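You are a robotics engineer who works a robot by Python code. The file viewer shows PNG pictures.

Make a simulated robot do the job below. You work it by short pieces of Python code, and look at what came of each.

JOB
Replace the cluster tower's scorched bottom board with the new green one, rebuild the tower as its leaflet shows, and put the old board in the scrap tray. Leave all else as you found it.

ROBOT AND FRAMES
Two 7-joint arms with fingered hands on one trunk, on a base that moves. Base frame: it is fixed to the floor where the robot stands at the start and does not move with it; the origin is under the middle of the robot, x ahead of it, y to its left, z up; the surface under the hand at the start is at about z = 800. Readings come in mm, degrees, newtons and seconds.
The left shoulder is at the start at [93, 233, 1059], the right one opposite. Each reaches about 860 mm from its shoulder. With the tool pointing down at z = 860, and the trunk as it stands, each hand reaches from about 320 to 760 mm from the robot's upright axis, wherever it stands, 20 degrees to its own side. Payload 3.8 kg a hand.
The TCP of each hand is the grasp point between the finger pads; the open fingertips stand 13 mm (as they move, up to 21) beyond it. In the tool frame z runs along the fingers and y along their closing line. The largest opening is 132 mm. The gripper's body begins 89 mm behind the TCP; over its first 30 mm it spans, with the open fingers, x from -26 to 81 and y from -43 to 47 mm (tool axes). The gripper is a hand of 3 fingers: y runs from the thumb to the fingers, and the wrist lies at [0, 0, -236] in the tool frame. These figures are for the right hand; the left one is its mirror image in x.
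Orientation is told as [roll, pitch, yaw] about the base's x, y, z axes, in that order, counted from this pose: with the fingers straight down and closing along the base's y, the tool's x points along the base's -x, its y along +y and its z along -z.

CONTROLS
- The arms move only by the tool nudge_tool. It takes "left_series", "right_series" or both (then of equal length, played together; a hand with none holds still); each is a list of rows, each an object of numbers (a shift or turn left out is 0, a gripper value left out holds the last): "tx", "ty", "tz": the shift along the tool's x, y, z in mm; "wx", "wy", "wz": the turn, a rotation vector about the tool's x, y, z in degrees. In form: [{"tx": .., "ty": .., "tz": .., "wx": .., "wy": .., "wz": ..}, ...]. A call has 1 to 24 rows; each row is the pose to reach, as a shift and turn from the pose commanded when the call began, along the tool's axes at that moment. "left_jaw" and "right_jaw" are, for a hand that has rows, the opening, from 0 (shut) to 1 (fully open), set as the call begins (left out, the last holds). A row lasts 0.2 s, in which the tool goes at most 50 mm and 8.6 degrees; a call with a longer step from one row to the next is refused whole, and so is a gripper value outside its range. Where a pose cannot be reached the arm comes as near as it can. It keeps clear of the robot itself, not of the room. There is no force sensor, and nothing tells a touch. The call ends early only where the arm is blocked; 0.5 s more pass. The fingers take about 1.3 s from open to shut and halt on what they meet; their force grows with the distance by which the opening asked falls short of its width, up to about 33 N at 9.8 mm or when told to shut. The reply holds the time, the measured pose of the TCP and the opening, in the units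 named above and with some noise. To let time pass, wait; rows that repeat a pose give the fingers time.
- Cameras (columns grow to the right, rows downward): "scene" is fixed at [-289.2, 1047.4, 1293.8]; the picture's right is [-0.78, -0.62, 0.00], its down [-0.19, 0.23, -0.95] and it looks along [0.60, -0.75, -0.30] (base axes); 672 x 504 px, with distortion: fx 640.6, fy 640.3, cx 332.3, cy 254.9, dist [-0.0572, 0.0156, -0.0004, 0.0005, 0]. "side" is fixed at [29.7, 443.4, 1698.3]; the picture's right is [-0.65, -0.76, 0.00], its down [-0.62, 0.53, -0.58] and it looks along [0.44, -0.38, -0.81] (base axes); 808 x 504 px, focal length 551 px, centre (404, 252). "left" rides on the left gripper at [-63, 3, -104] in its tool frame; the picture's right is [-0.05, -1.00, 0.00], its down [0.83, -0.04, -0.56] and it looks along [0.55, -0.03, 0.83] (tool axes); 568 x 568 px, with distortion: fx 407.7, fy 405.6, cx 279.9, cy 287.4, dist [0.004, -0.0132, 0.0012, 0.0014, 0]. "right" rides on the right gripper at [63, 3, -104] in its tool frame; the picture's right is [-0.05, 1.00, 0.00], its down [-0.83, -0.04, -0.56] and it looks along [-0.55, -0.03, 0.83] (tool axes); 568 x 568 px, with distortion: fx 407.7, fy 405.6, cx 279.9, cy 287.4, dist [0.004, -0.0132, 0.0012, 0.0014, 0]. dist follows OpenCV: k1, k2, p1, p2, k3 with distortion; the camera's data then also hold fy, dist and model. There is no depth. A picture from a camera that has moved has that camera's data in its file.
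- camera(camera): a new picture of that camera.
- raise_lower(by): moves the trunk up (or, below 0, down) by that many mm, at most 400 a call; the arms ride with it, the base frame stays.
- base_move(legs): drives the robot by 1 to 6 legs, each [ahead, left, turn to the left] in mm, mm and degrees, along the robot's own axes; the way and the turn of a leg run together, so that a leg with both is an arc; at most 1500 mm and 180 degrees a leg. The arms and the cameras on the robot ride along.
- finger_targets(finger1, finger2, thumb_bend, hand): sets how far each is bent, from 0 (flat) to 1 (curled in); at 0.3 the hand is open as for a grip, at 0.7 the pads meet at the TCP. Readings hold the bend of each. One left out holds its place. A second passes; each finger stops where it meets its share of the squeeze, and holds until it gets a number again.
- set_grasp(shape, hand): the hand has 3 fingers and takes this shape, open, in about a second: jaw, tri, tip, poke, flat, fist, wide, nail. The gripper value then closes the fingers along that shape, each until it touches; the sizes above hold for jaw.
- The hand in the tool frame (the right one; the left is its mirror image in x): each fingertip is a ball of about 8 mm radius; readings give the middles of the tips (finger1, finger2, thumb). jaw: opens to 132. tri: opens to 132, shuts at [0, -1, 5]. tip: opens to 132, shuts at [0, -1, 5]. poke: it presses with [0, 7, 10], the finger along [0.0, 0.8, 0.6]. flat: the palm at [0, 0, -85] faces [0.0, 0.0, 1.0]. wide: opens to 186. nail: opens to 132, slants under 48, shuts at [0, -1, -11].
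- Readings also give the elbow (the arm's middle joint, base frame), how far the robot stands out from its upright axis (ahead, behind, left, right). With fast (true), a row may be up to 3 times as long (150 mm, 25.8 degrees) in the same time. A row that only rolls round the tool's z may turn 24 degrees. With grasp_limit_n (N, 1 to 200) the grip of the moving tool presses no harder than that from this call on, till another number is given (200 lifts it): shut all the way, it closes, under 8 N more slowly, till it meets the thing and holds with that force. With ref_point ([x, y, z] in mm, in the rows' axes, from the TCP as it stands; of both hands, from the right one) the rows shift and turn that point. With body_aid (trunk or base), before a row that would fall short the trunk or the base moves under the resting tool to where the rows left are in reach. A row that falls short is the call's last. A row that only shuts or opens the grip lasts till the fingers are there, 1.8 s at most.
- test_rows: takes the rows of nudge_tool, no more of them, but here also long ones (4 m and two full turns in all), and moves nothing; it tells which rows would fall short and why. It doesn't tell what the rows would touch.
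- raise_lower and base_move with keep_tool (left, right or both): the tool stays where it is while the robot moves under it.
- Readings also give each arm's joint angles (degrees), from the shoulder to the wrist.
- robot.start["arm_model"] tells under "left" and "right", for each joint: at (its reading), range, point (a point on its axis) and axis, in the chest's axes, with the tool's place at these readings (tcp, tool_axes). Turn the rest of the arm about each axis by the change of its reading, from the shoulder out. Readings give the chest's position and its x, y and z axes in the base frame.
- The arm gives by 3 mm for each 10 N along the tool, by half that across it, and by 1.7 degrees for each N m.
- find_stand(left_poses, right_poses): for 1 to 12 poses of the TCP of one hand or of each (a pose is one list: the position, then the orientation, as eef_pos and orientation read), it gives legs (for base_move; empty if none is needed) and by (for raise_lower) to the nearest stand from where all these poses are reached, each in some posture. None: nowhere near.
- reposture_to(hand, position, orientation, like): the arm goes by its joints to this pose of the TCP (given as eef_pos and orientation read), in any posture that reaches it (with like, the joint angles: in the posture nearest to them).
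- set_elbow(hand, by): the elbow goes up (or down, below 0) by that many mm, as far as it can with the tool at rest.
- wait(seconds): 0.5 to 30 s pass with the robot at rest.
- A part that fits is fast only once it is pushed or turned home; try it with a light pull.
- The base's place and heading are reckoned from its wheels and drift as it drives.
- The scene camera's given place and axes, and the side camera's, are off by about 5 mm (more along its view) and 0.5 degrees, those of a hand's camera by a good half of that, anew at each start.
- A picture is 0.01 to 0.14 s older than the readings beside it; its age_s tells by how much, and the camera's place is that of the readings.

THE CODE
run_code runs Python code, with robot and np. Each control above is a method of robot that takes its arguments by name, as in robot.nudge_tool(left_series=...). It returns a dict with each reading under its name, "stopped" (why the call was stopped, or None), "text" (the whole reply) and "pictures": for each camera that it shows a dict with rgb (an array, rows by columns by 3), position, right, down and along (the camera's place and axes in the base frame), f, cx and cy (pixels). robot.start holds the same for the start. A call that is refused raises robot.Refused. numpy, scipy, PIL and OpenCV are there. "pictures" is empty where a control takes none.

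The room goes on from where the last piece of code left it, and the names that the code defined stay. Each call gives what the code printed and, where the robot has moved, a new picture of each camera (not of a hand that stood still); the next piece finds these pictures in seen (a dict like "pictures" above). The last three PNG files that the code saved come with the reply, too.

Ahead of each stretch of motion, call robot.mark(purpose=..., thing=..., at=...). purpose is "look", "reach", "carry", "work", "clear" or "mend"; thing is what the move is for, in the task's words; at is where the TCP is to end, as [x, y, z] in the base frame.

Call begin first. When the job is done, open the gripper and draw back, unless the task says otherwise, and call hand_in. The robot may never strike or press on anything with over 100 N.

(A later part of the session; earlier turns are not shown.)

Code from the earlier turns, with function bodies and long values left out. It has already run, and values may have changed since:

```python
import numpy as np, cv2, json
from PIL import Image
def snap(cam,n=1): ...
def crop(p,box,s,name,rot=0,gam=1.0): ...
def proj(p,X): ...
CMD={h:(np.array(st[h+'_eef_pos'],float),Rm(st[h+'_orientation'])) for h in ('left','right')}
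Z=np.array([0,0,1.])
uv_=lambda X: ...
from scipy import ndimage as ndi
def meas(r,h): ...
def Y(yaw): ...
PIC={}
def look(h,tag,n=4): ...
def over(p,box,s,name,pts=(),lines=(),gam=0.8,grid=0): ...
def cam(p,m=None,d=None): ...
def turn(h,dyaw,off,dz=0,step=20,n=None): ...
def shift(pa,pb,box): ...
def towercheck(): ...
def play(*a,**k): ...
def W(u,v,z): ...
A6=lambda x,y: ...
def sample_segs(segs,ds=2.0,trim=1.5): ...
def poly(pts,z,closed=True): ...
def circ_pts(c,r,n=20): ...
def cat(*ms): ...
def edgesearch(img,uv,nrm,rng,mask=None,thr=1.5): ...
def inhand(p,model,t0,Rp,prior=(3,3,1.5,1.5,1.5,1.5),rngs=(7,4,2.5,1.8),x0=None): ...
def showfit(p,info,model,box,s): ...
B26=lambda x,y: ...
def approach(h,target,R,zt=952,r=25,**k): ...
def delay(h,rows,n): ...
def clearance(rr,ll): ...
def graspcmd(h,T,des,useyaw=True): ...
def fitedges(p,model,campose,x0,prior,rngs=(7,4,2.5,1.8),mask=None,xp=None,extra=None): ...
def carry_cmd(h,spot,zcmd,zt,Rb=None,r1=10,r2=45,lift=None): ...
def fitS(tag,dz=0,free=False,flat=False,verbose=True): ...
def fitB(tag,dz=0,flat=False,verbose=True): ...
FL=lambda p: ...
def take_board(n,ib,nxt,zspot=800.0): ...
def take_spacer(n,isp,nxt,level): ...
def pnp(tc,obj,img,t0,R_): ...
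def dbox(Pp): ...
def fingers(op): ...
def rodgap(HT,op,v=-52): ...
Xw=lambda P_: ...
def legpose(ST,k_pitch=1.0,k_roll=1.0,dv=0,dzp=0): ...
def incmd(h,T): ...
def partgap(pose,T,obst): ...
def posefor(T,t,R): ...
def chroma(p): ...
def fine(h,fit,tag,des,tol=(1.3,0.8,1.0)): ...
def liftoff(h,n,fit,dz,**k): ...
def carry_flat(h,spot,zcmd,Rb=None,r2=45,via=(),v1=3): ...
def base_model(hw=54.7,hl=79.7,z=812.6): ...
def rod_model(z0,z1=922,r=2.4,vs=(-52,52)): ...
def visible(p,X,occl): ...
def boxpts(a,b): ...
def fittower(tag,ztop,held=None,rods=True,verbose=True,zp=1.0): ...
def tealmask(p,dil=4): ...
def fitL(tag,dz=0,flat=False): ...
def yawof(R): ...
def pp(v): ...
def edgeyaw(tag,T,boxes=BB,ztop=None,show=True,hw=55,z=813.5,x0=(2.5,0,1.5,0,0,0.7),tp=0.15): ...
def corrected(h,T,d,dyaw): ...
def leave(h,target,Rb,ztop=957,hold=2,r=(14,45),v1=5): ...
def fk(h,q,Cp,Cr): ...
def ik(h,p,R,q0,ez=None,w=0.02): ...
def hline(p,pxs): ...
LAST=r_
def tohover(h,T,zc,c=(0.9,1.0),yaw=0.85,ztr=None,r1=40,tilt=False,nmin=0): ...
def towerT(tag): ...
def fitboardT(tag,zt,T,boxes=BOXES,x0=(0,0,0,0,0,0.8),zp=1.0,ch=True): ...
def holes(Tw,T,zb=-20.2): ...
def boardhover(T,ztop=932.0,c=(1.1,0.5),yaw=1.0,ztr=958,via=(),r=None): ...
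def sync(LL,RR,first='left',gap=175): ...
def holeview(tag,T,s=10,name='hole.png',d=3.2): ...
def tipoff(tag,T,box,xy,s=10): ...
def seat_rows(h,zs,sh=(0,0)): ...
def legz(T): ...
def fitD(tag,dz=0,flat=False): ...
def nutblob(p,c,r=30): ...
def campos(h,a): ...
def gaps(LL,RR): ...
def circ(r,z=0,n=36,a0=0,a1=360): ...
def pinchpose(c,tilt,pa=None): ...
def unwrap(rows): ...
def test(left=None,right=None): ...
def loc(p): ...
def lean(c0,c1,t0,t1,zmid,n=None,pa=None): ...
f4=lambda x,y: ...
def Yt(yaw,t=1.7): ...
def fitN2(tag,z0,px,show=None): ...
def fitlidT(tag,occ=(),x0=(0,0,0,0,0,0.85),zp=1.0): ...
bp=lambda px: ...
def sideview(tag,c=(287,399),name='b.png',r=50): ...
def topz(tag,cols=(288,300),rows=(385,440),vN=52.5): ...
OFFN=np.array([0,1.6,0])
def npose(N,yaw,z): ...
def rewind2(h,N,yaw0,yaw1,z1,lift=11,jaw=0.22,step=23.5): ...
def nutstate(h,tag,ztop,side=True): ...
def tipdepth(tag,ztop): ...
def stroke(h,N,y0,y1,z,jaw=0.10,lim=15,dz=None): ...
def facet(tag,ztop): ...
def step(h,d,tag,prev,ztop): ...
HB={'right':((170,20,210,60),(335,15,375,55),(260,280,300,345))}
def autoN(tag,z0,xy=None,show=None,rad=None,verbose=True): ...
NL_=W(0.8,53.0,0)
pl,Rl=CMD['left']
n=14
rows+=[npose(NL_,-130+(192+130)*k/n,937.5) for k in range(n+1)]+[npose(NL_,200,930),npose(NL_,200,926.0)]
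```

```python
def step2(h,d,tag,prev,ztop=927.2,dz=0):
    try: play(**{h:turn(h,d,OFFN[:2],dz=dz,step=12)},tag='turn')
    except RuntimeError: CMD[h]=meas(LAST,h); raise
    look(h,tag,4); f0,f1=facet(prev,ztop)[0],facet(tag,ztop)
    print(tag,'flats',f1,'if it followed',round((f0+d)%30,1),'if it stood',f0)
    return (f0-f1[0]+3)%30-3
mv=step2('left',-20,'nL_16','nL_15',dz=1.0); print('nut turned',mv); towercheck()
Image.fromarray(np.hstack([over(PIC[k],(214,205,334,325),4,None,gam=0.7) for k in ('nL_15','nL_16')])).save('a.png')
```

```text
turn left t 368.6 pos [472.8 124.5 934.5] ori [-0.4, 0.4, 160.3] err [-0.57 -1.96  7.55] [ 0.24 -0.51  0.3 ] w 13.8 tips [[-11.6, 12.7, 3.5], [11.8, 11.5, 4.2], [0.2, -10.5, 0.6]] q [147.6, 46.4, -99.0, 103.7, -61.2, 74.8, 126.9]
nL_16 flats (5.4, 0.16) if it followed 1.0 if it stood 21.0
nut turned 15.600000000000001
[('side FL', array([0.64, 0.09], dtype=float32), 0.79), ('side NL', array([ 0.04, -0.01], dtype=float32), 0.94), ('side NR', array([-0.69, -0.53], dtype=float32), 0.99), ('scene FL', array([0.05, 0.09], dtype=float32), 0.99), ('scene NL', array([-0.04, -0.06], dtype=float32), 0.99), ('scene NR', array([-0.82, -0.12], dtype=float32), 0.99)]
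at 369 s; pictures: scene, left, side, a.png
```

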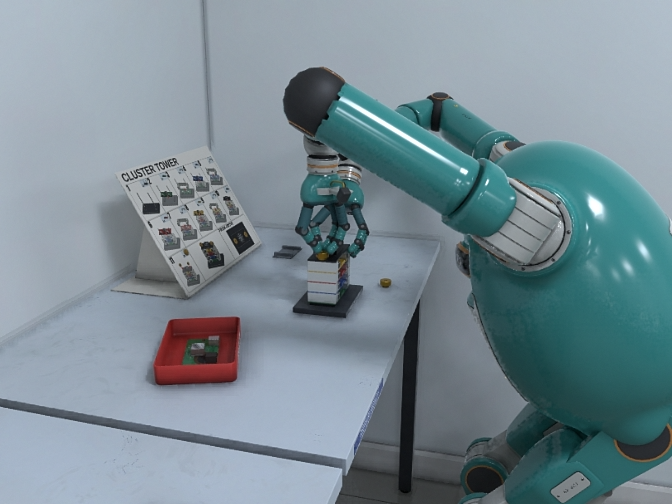

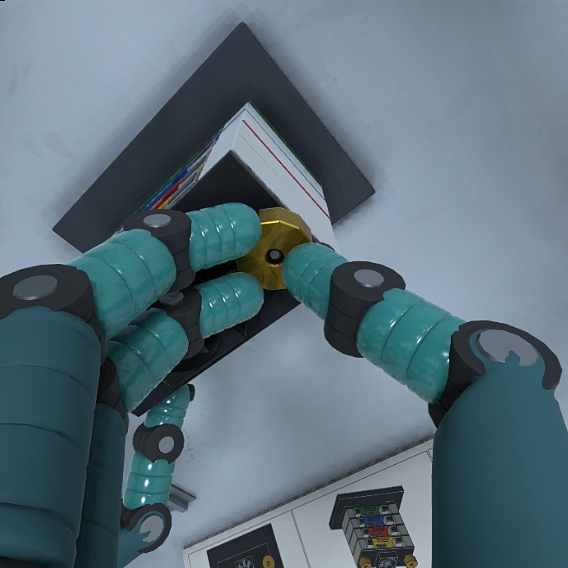

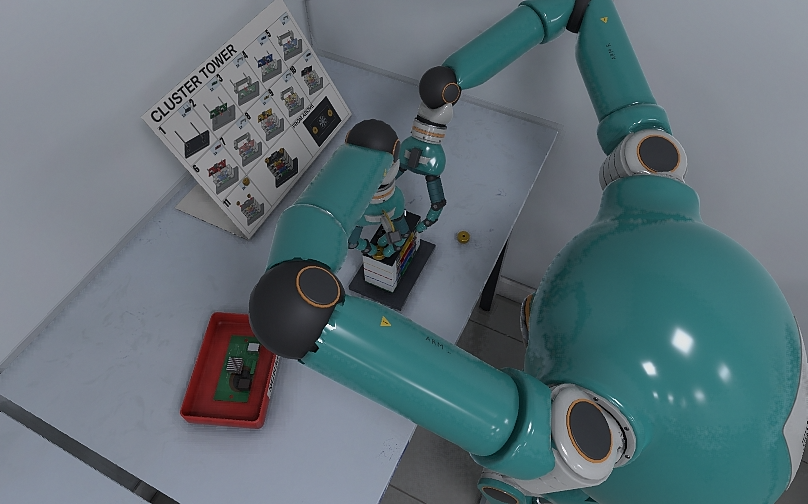

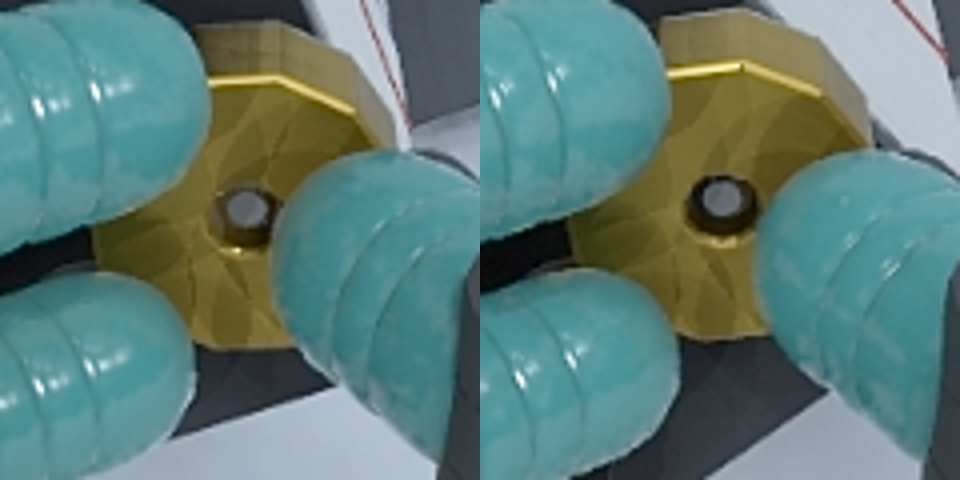

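```python
k=16; mv=15
while mv>7 and k<20:
    mv=step2('left',-20,f'nL_{k+1}',f'nL_{k}',dz=0.3); k+=1; print('nut turned',round(mv,1),'depth',tipdepth(f'nL_{k}',927.2))
towercheck()
Image.fromarray(np.hstack([over(PIC[f'nL_{j}'],(214,205,334,325),3,None,gam=0.7) for j in range(16,k+1)])).save('a.png')
```

```text
turn left t 369.5 pos [472.8 124.4 935. ] ori [-0.1, 0.3, 140.4] err [-1.05 -1.78  7.75] [-0.12 -0.29  0.4 ] w 13.7 tips [[-11.6, 12.7, 3.5], [11.8, 11.5, 4.2], [0.2, -10.5, 0.6]] q [145.2, 46.5, -96.5, 103.6, -62.6, 76.4, 107.8]
nL_17 flats (16.3, 0.14) if it followed 15.4 if it stood 5.4
nut turned 19.1 depth 2.28
turn left t 370.4 pos [473.5 125.4 935.8] ori [-0.2, 0.3, 120.2] err [-0.7  -0.36  8.25] [-0.16 -0.32  0.2 ] w 14.6 tips [[-12.0, 14.2, 4.6], [12.6, 12.7, 3.8], [-0.3, -13.3, 2.5]] q [142.7, 46.7, -93.2, 103.3, -64.5, 78.6, 88.4]
nL_18 flats (1.6, 0.15) if it followed 26.3 if it stood 16.3
nut turned 14.7 depth 2.28
turn left t 371.3 pos [475.6 123.7 935.8] ori [-0.3, -0.2, 100.4] err [ 1.21 -1.53  7.95] [ 0.25 -0.26  0.4 ] w 14.1 tips [[-12.0, 14.2, 4.6], [11.9, 12.8, 5.1], [-0.3, -13.3, 2.5]] q [140.5, 46.4, -90.3, 103.1, -66.2, 80.9, 69.8]
nL_19 flats (7.9, 0.13) if it followed 11.6 if it stood 1.6
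nut turned 23.7 depth 1.91
turn left t 372.5 pos [473.5 122.9 935. ] ori [-0.4, 0.0, 80.1] err [-0.89 -1.78  6.85] [-0.07 -0.39  0.1 ] w 13.8 tips [[-12.9, 14.3, 4.1], [12.2, 10.3, 3.8], [0.0, -11.6, 1.8]] q [139.7, 46.6, -88.6, 103.4, -66.8, 81.8, 50.4]
nL_20 flats (24.5, 0.11) if it followed 17.9 if it stood 7.9
nut turned 13.4 depth 1.3
[('side FL', array([-0.15,  0.3 ], dtype=float32), 0.99), ('side NL', array([ 0.12, -0.23], dtype=float32), 0.99), ('side NR', array([-0.7 , -0.52], dtype=float32), 0.99), ('scene FL', array([0.01, 0.08], dtype=float32), 0.99), ('scene NL', array([-0.02, -0.12], dtype=float32), 0.99), ('scene NR', array([-0.81, -0.14], dtype=float32), 0.99)]
at 373 s; pictures: scene, left, side, a.png
```

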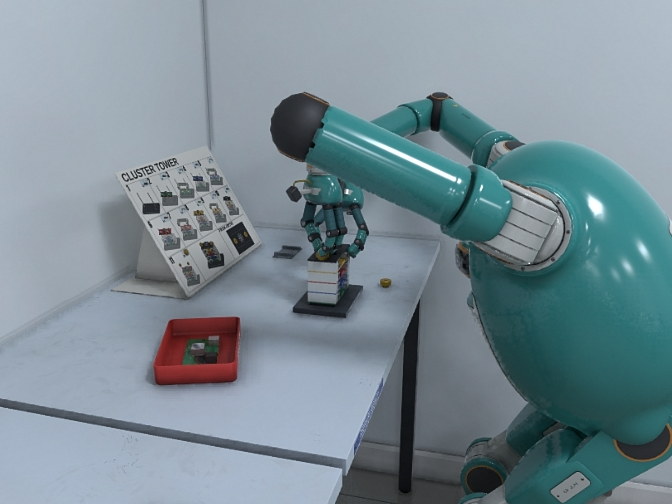

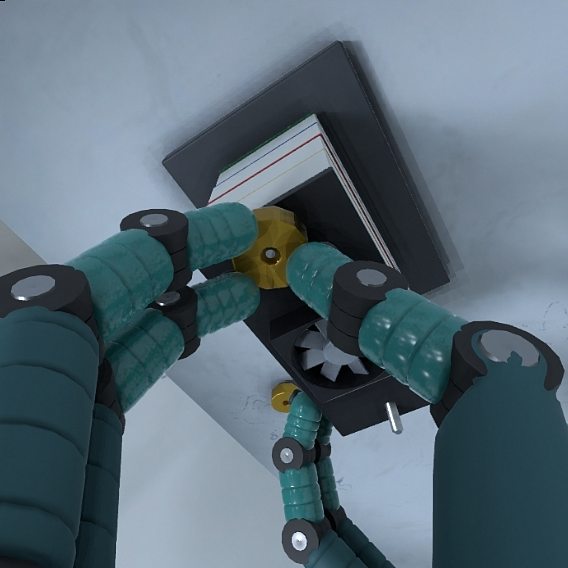

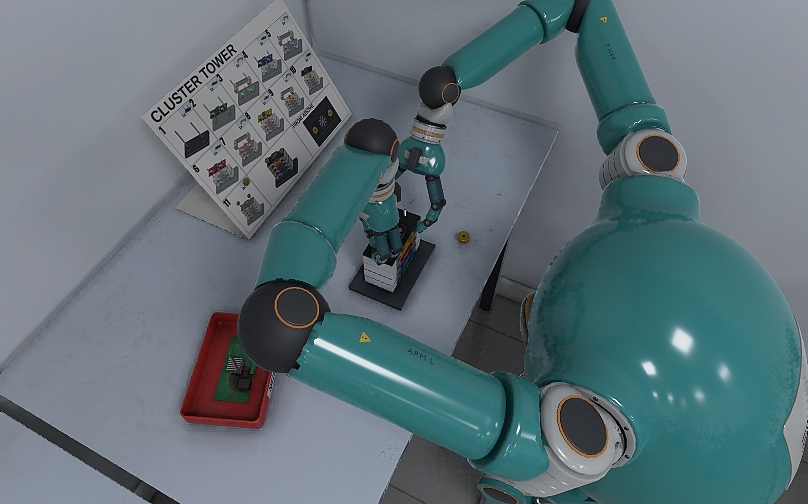

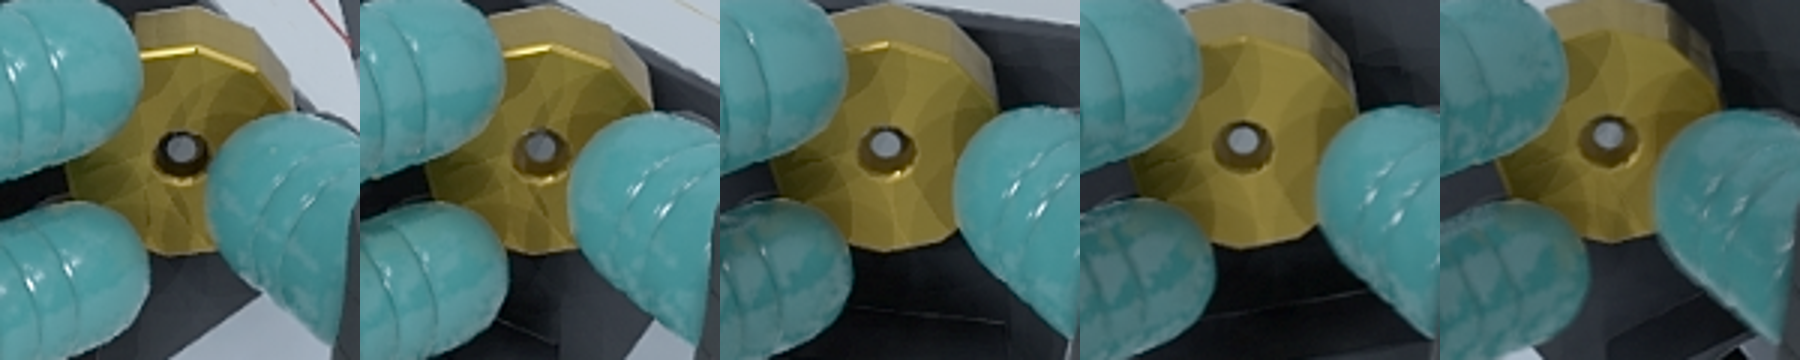

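```python
import inspect
print(LAST['text'])
for h in CMD: print(h, uv_(CMD[h][0]), CMD[h][0], yawof(CMD[h][1]))
```

```text
clock: 372.5
left_eef_pos: [473.5, 122.9, 935.0]
left_orientation: [-0.4, 0.0, 80.1]
left_width: 13.8
left_shape: jaw
left_bend: [0.67, 0.69, 0.66]
left_fingertips: [[-12.9, 14.3, 4.1], [12.2, 10.3, 3.8], [0.0, -11.6, 1.8]]
left_joint angles: [139.7, 46.6, -88.6, 103.4, -66.8, 81.8, 50.4]
left_elbow: [304.1, 366.7, 1198.7]
right_eef_pos: [514.7, 30.4, 903.7]
right_orientation: [-0.5, -34.8, 114.5]
right_width: 56.3
right_shape: jaw
right_bend: [0.53, 0.53, 0.53]
right_fingertips: [[12.1, 36.0, 6.5], [-12.0, 36.1, 4.8], [-0.3, -36.9, 4.2]]
right_joint angles: [129.3, 84.7, -97.8, 122.6, 123.7, -47.1, -129.0]
right_elbow: [521.3, -379.1, 1159.4]
left joints allow a turn about the tool's z of: [230.0, -140.0]
trunk travel left (down, up): [-357.0, 125.0]
robot x, y, heading: [71.2, -51.6, 23.5]
stands out: [513.0, 280.0, 349.0, 553.0]
chest position: [112.0, -36.1, 1055.0]
chest axes: [[0.8039, 0.3535, -0.4783], [-0.4026, 0.9154, 0.0], [0.4378, 0.1926, 0.8782]]
left [  2.13  52.11 928.15] [474.39 124.68 928.15] 80.00000000000001
right [  1.  -50.5 904. ] [514.59  30.26 904.  ] 114.72762108126909
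at 373 s; pictures: none, as the robot has not moved
```

```python
look('left','nL_21',4); look('right','nL_21s',6)
a=np.hstack([PIC['nL_21']['rgb'],PIC['nL_21s']['rgb']]); Image.fromarray(a).save('a.png')
sideview('nL_21s')
s=snap('side',3); Image.fromarray(s['rgb']).save('c.png')
```

```text
at 373 s; pictures: a.png, b.png, c.png
```

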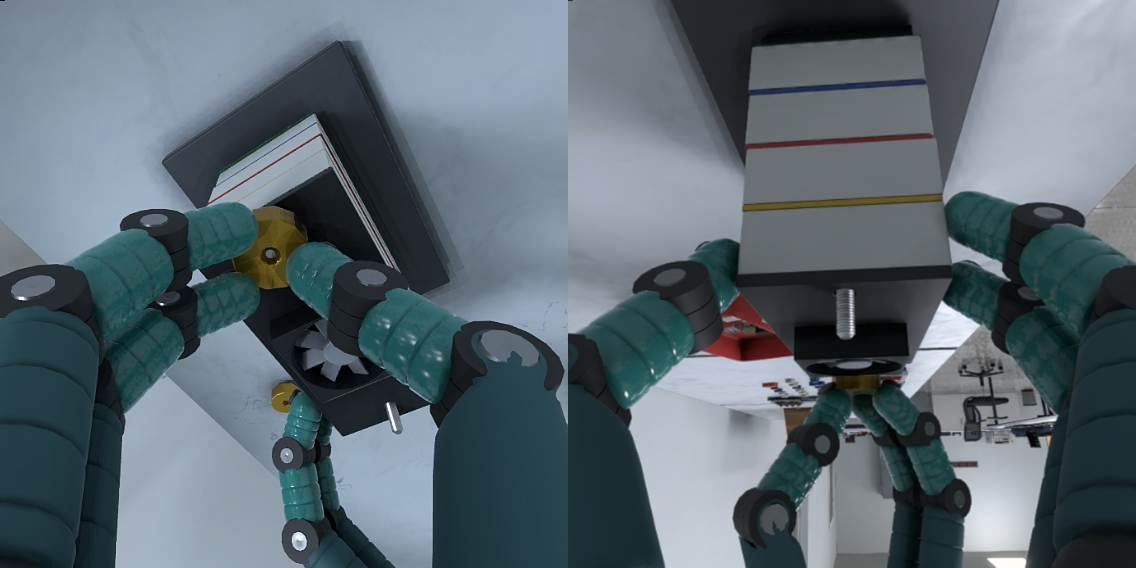

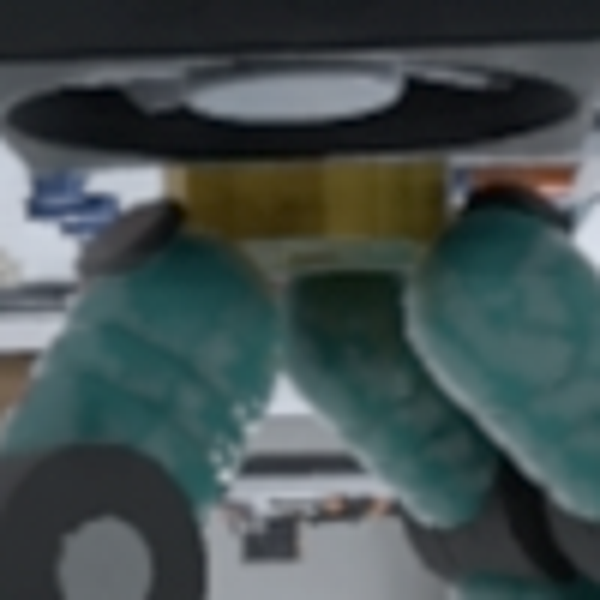

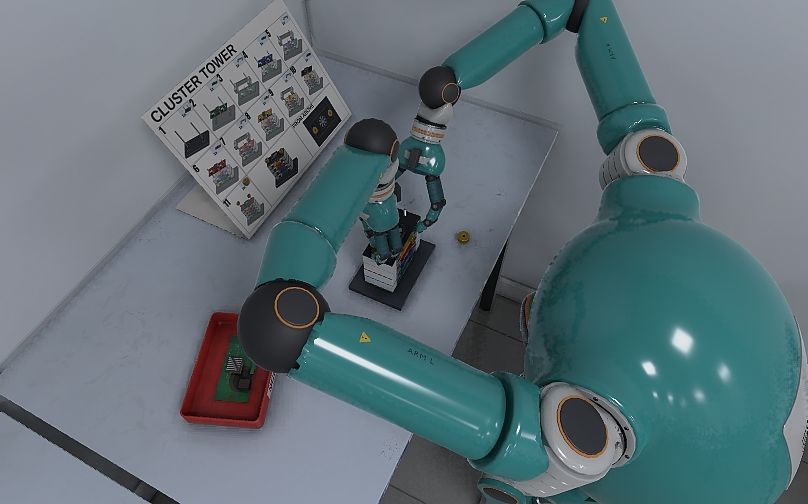

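```python
p0,Ra=CMD['left']
robot.mark(purpose='clear',thing='left thumb nut',at=[float(x) for x in np.r_[p0[:2],939]])
play(left=[(np.r_[p0[:2],934.5],Ra),(np.r_[p0[:2],937.5],Ra),(np.r_[p0[:2],939],Ra)],lj=0.24,tag='open')
fn=nutstate('left','nL_22',927.2)
print('depth',tipdepth('nL_22',927.2),'facet',facet('nL_22',927.2), 'before', facet('nL_20',927.2))
for t in ['nL_13','l2','l3']:
    try: print(t,tipdepth(t,927.2))
    except Exception as e: print(t,e)
crop(PIC['nL_22'],(180,140,380,340),4,'a.png',gam=0.8)
sideview('nL_22s')
```

```text
open left t 374.4 pos [472.6 123.3 939.3] ori [-0.1, 0.1, 80.1] err [-1.79 -1.38  0.3 ] [-0.12 -0.08  0.1 ] w 31.6 tips [[-11.5, 22.9, 4.8], [12.7, 25.0, 5.1], [0.4, -25.3, 3.9]] q [139.8, 46.7, -88.3, 102.9, -66.3, 82.5, 49.7]
nL_22 nut in tool [-0.27  1.68 11.89] r 12.31 65 | axis (cmd frame) [ 0.89 53.27] tcp z 939.1 cmd 939.0 t 374.4
depth 1.49 facet (16.0, 0.14) before (24.5, 0.11)
nL_13 1.67
l2 1.61
l3 1.72
at 374 s; pictures: scene, left, side, a.png, b.png
```

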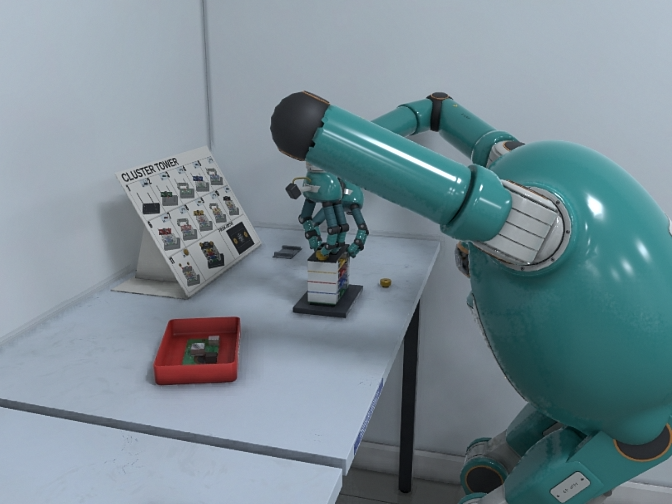

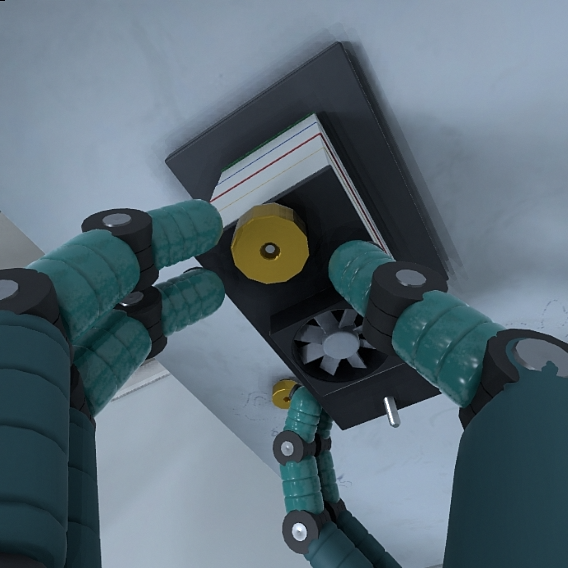

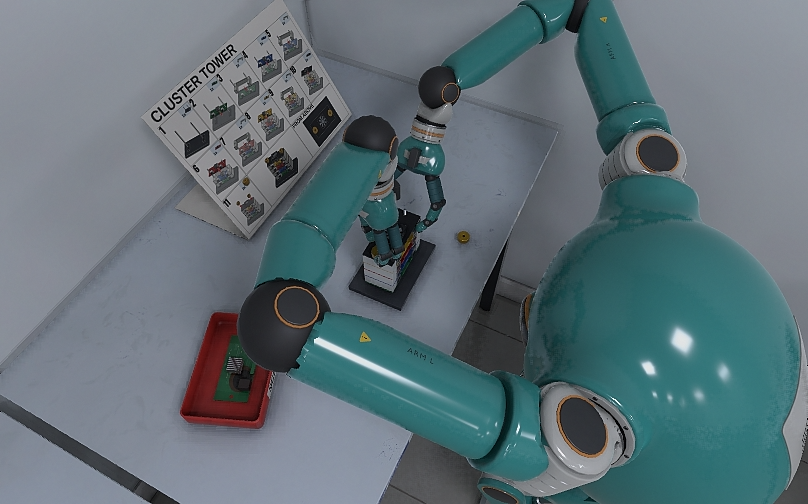

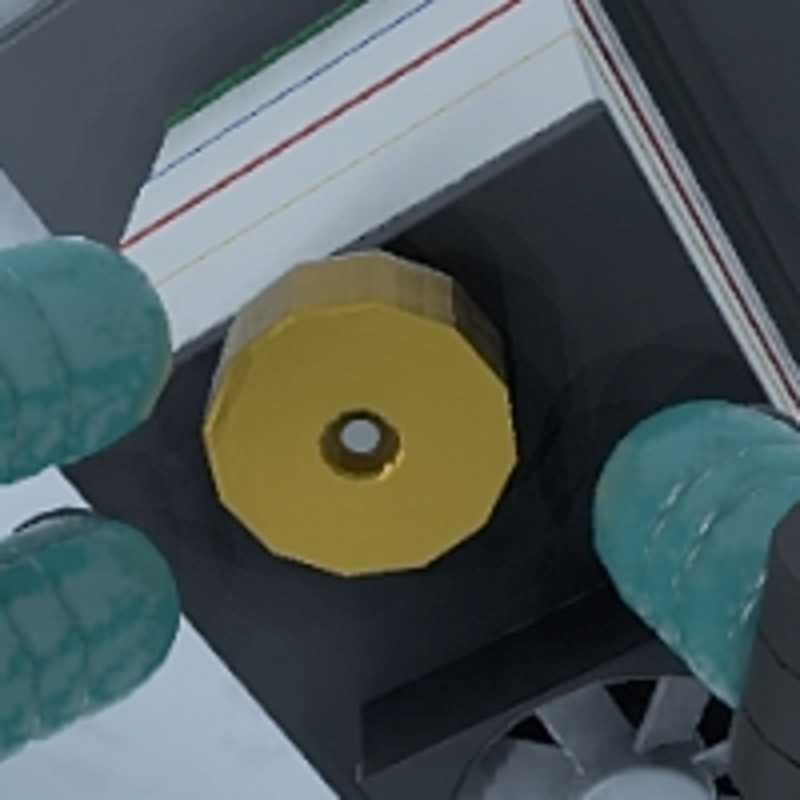

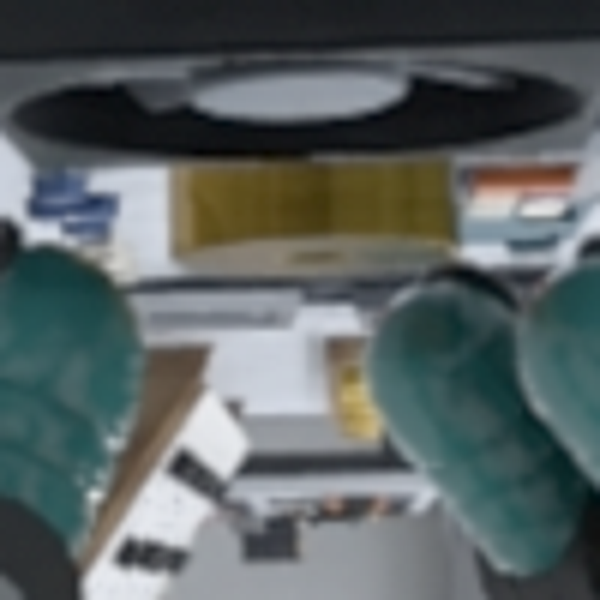

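```python
tags=['nL_8','nL_9','nL_10','nL_11','nL_12','nL_13','nL_14','nL_15','nL_16','nL_17','nL_18','nL_19','nL_20','nL_21','nL_22']
ims=[]
for t in tags:
    p=PIC[t]
    try: f=facet(t,927.2)
    except Exception as e: f='x'
    try: d=tipdepth(t,927.2)
    except Exception as e: d='x'
    print(t,'yaw',round(yawof(p['tcp'][1]),1),'cmd yaw',round(yawof(p['cmd'][1]),1),'z',p['tcp'][0][2],'cmd',p['cmd'][0][2].round(1),'tips',p['tips'].tolist(),f,d)
    im=over(p,(200,170,360,330),2,None,gam=0.8); cv2.putText(im,t,(5,20),0,0.6,(255,255,255),1); ims.append(im)
Image.fromarray(np.vstack([np.hstack(ims[i:i+5]) for i in (0,5,10)])).save('a.png')
```

```text
nL_8 yaw -100.3 cmd yaw -100.0 z 926.2 cmd 925.6 tips [[-11.9, 14.5, 5.9], [12.1, 13.7, 4.5], [-0.5, -16.4, 4.6]] (8.0, 0.16) 1.69
nL_9 yaw -121.9 cmd yaw -122.0 z 941.0 cmd 940.3 tips [[-12.1, 21.8, 5.2], [12.3, 21.9, 4.4], [-0.5, -23.8, 4.5]] (6.5, 0.16) 1.55
nL_10 yaw -121.8 cmd yaw -122.0 z 927.9 cmd 926.7 tips [[-12.1, 21.8, 5.2], [12.5, 22.5, 5.4], [0.5, -23.2, 4.1]] (6.5, 0.17) 1.78
nL_11 yaw -137.9 cmd yaw -138.0 z 932.2 cmd 926.6 tips [[-12.8, 15.4, 4.8], [12.2, 15.3, 4.7], [0.6, -15.8, 2.5]] (27.1, 0.12) 1.72
nL_12 yaw -137.9 cmd yaw -138.0 z 934.9 cmd 928.6 tips [[-12.0, 14.4, 5.8], [12.1, 15.7, 3.4], [-0.2, -13.6, 2.9]] (21.1, 0.1) 1.68
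nL_13 yaw -159.9 cmd yaw -160.0 z 926.6 cmd 926.0 tips [[-11.9, 21.8, 4.8], [12.4, 23.0, 5.2], [-0.2, -23.9, 4.4]] (22.7, 0.14) 1.67
nL_14 yaw -159.9 cmd yaw -160.0 z 928.6 cmd 926.0 tips [[-12.9, 12.8, 4.4], [12.2, 12.7, 3.9], [0.5, -13.2, 2.1]] (12.6, 0.15) 1.67
nL_15 yaw -179.9 cmd yaw 180.0 z 934.6 cmd 926.0 tips [[-11.3, 11.2, 3.6], [11.8, 11.5, 4.2], [0.2, -10.5, 0.6]] (21.0, 0.16) 2.19
nL_16 yaw 160.3 cmd yaw 160.0 z 934.5 cmd 927.0 tips [[-11.6, 12.7, 3.5], [11.8, 11.5, 4.2], [0.2, -10.5, 0.6]] (5.4, 0.16) 2.13
nL_17 yaw 140.4 cmd yaw 140.0 z 935.0 cmd 927.2 tips [[-11.6, 12.7, 3.5], [11.8, 11.5, 4.2], [0.2, -10.5, 0.6]] (16.3, 0.14) 2.28
nL_18 yaw 120.2 cmd yaw 120.0 z 935.8 cmd 927.6 tips [[-12.0, 14.2, 4.6], [12.6, 12.7, 3.8], [-0.3, -13.3, 2.5]] (1.6, 0.15) 2.28
nL_19 yaw 100.4 cmd yaw 100.0 z 935.8 cmd 927.8 tips [[-12.0, 14.2, 4.6], [11.9, 12.8, 5.1], [-0.3, -13.3, 2.5]] (7.9, 0.13) 1.91
nL_20 yaw 80.1 cmd yaw 80.0 z 935.0 cmd 928.1 tips [[-12.9, 14.3, 4.1], [12.2, 10.3, 3.8], [0.0, -11.6, 1.8]] (24.5, 0.11) 1.3
nL_21 yaw 80.1 cmd yaw 80.0 z 935.0 cmd 928.1 tips [[-12.9, 14.3, 4.1], [12.2, 10.3, 3.8], [0.0, -11.6, 1.8]] (15.1, 0.18) 1.55
nL_22 yaw 80.1 cmd yaw 80.0 z 939.3 cmd 939.0 tips [[-11.5, 22.9, 4.8], [12.7, 25.0, 5.1], [0.4, -25.3, 3.9]] (16.0, 0.14) 1.49
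at 374 s; pictures: a.png
```

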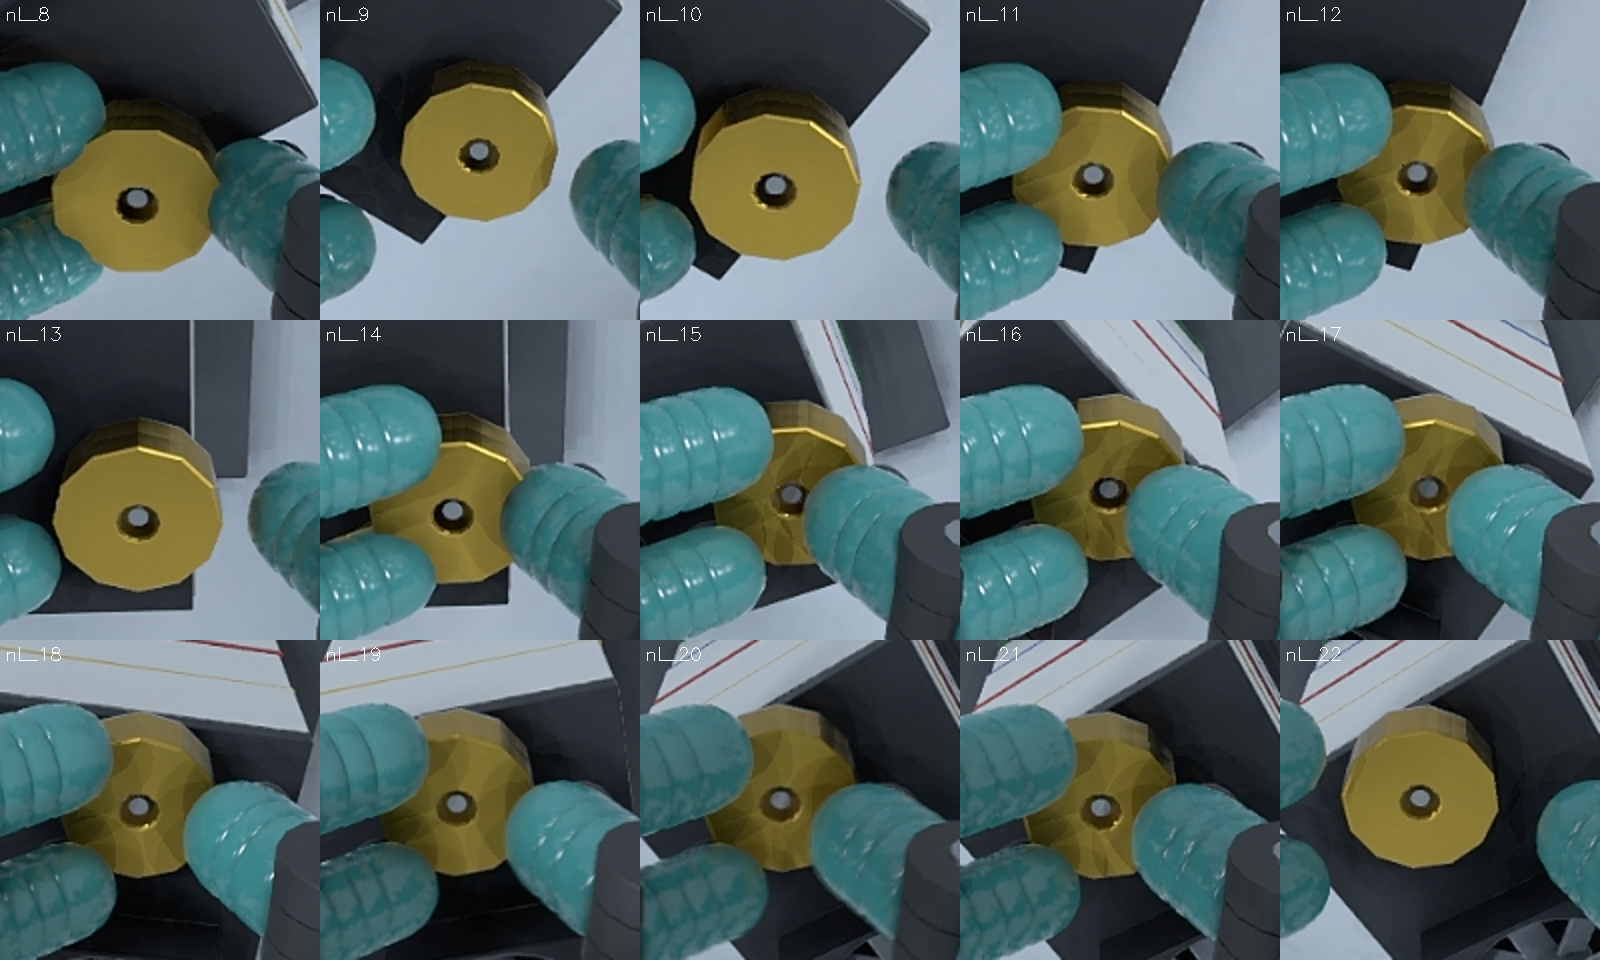

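```python
tags=[t for t in PIC if t.startswith('nL_') and t.endswith('s') and t[3].isdigit()]
ims=[]
for t in tags:
    p=PIC[t]; im=over(p,(257,360,317,410),5,None,gam=0.7); cv2.putText(im,t,(5,20),0,0.6,(255,255,255),1); ims.append(im)
    print(t,p['tcp'][0],p['rgb'].shape)
while len(ims)%5: ims.append(np.zeros_like(ims[0]))
Image.fromarray(np.vstack([np.hstack(ims[i:i+5]) for i in range(0,len(ims),5)])).save('a.png')
for t in ['l2','l3','r3']: print(t,PIC[t]['tcp'][0])
```

```text
nL_0s [514.3  31.7 902.7] (568, 568, 3)
nL_1s [514.4  31.5 902.8] (568, 568, 3)
nL_2s [514.4  31.7 902.8] (568, 568, 3)
nL_4s [514.5  31.6 902.7] (568, 568, 3)
nL_5s [514.5  31.7 902.7] (568, 568, 3)
nL_6s [514.4  31.7 902.7] (568, 568, 3)
nL_7s [514.4  31.6 902.7] (568, 568, 3)
nL_8s [514.5  31.7 902.7] (568, 568, 3)
nL_9s [514.5  31.4 902.8] (568, 568, 3)
nL_10s [514.4  31.6 902.8] (568, 568, 3)
nL_11s [514.4  30.6 903.9] (568, 568, 3)
nL_13s [515.   30.7 903.7] (568, 568, 3)
nL_14s [515.7  30.1 904.1] (568, 568, 3)
nL_15s [514.4  30.2 903.7] (568, 568, 3)
nL_21s [514.7  30.4 903.7] (568, 568, 3)
nL_22s [514.6  30.9 903.2] (568, 568, 3)
l2 [471.9 124.5 961. ]
l3 [469.8 124.8 930. ]
r3 [512.6  29.5 928.6]
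at 374 s; pictures: a.png
```

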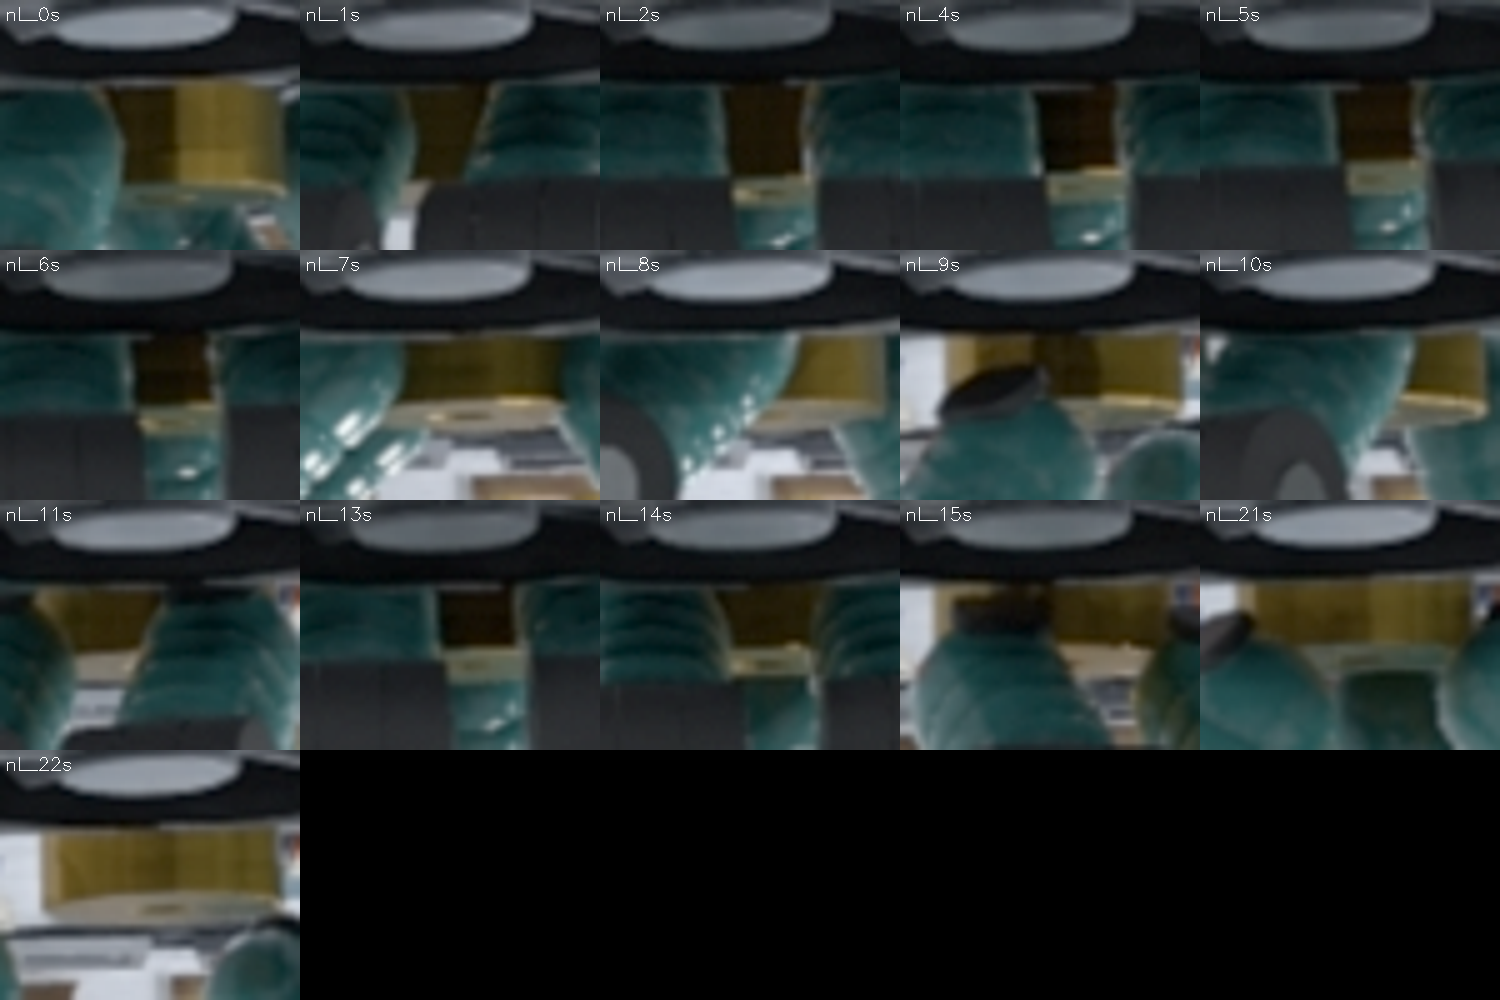

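```python
def edge(prof,a,b,sign):
    g=np.gradient(ndi.gaussian_filter1d(prof,0.6))*sign; k=a+np.argmax(g[a:b]); w=np.clip(g[k-2:k+3],0,None)**2
    return float((w*np.arange(k-2,k+3)).sum()/w.sum())
for t in tags:
    a=PIC[t]['rgb'].astype(float)
    c0,c1={'nL_1s':(279,282),'nL_8s':(298,303),'nL_9s':(292,298),'nL_10s':(303,307),'nL_11s':(275,281),'nL_15s':(290,297)}.get(t,(287,293))
    hub=edge(a[:,283:291].mean((1,2)),364,374,-1)
    top=edge(a[:,c0:c1,2].mean(1)+0.5*a[:,c0:c1,1].mean(1),384,402,1)
    print(t,round(hub,2),round(top,2),'diff px',round(top-hub,2))
tc=cam(PIC['nL_22s']); print(proj(tc,W(0,40,927.2)),proj(tc,W(0,40,928.2)))
```

```text
nL_0s 368.59 396.03 diff px 27.44
nL_1s 368.97 395.88 diff px 26.92
nL_2s 368.76 395.08 diff px 26.31
nL_4s 369.22 394.07 diff px 24.85
nL_5s 369.0 391.93 diff px 22.94
nL_6s 368.95 390.86 diff px 21.92
nL_7s 369.12 399.54 diff px 30.42
nL_8s 369.16 389.27 diff px 20.11
nL_9s 369.02 389.06 diff px 20.04
nL_10s 368.87 388.49 diff px 19.62
nL_11s 369.16 397.62 diff px 28.46
nL_13s 369.34 389.19 diff px 19.85
nL_14s 369.01 389.11 diff px 20.1
nL_15s 368.82 388.58 diff px 19.76
nL_21s 368.33 387.86 diff px 19.53
nL_22s 368.26 399.44 diff px 31.18
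[291.55 390.05] [291.62 392.17]
at 374 s; pictures: none, as the robot has not moved
```

```python
NL_=W(0.85,53.2,0)
robot.mark(purpose='work',thing='left thumb nut',at=[float(x) for x in npose(NL_,-14,925.2)[0]])
play(left=[npose(NL_,85,934),npose(NL_,91,928.5),npose(NL_,91,925.2)],lj=0.22,tag='down')
fn=nutstate('left','nL_23',927.2,side=False); print(tipdepth('nL_23',927.2),facet('nL_23',927.2))
play(left=[npose(NL_,91,925.2)],lj=0.10,grasp_limit_n=15,tag='grip2')
look('left','nL_24',4); look('right','nL_24s',4)
a=np.hstack([over(PIC[t],(200,170,360,330),3,None) for t in ('nL_23','nL_24')]); Image.fromarray(a).save('a.png')
```

```text
down left t 375.5 pos [476.  124.6 926.6] ori [-0.1, 0.1, 91.1] err [ 1.62 -0.59  1.4 ] [-0.1 -0.1  0.1] w 28.2 tips [[-12.1, 22.1, 5.1], [11.7, 21.2, 4.9], [-0.1, -23.3, 4.6]] q [139.6, 46.5, -90.2, 103.6, -67.0, 80.4, 60.9]
nL_23 nut in tool [ 0.2   2.13 -1.1 ] r 12.28 68 | axis (cmd frame) [ 0.28 53.22] tcp z 926.1 cmd 925.2 t 375.5
1.68 (17.2, 0.15)
grip2 left t 376.2 pos [476.2 124.9 926.9] ori [-0.1, 0.1, 91.1] err [ 1.82 -0.29  1.7 ] [-0.1 -0.1  0.1] w 16.8 tips [[-12.0, 15.8, 4.9], [12.4, 16.3, 5.3], [0.7, -16.1, 4.2]] q [139.6, 46.5, -90.1, 103.7, -67.1, 80.5, 60.8]
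at 376 s; pictures: scene, left, side, a.png
```

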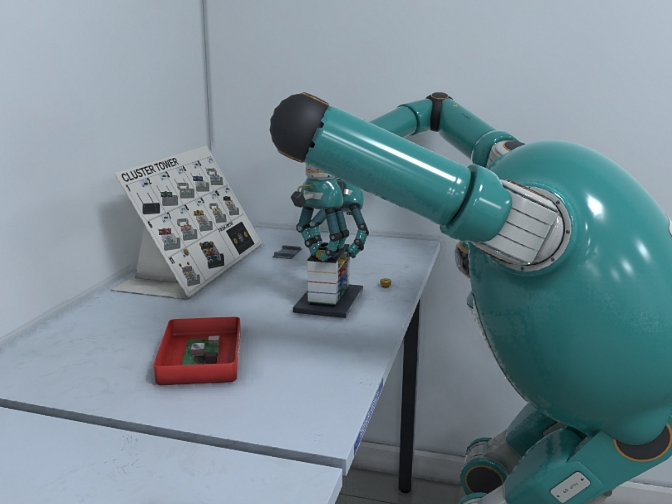

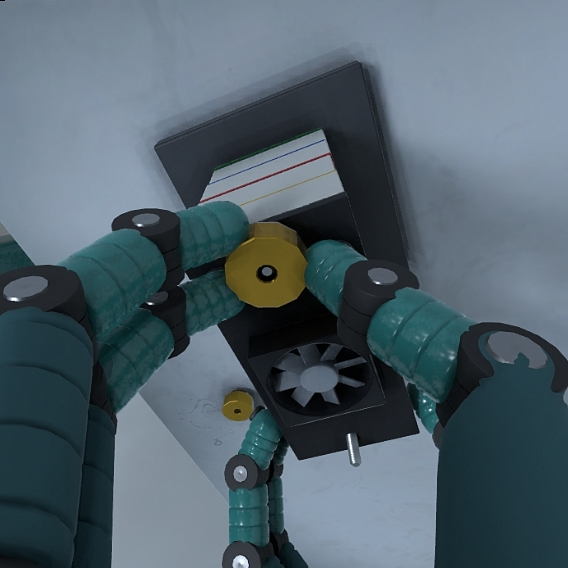

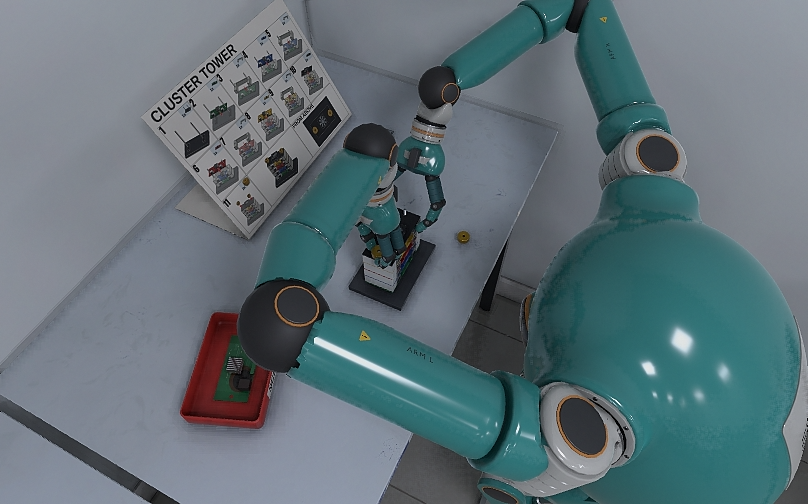

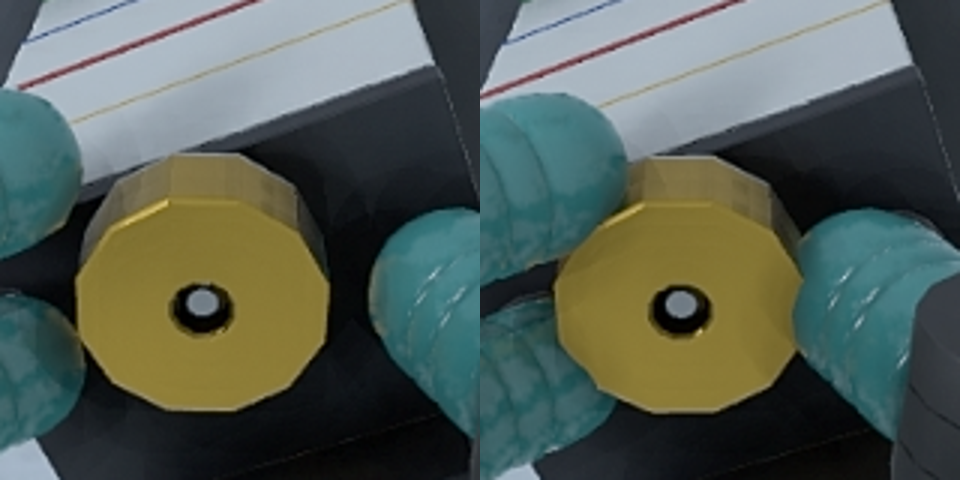

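```python
play(left=turn('left',-15,OFFN[:2],step=8),tag='turn')
look('left','nL_25',4)
print(facet('nL_24',927.2),facet('nL_25',927.2))
a=np.hstack([over(PIC[t],(200,190,340,330),5,None) for t in ('nL_24','nL_25')]); Image.fromarray(a).save('a.png')
```

```text
turn left t 377.1 pos [472.8 124.4 934.4] ori [-0.3, -0.1, 76.3] err [-1.54 -0.37  9.2 ] [ 0.03 -0.32  0.3 ] w 14.1 tips [[-12.1, 10.6, 4.4], [11.9, 11.1, 3.7], [-0.6, -10.3, 1.0]] q [138.6, 46.7, -87.5, 103.6, -67.6, 82.6, 46.6]
(19.4, 0.17) (2.7, 0.12)
at 377 s; pictures: scene, left, side, a.png
```

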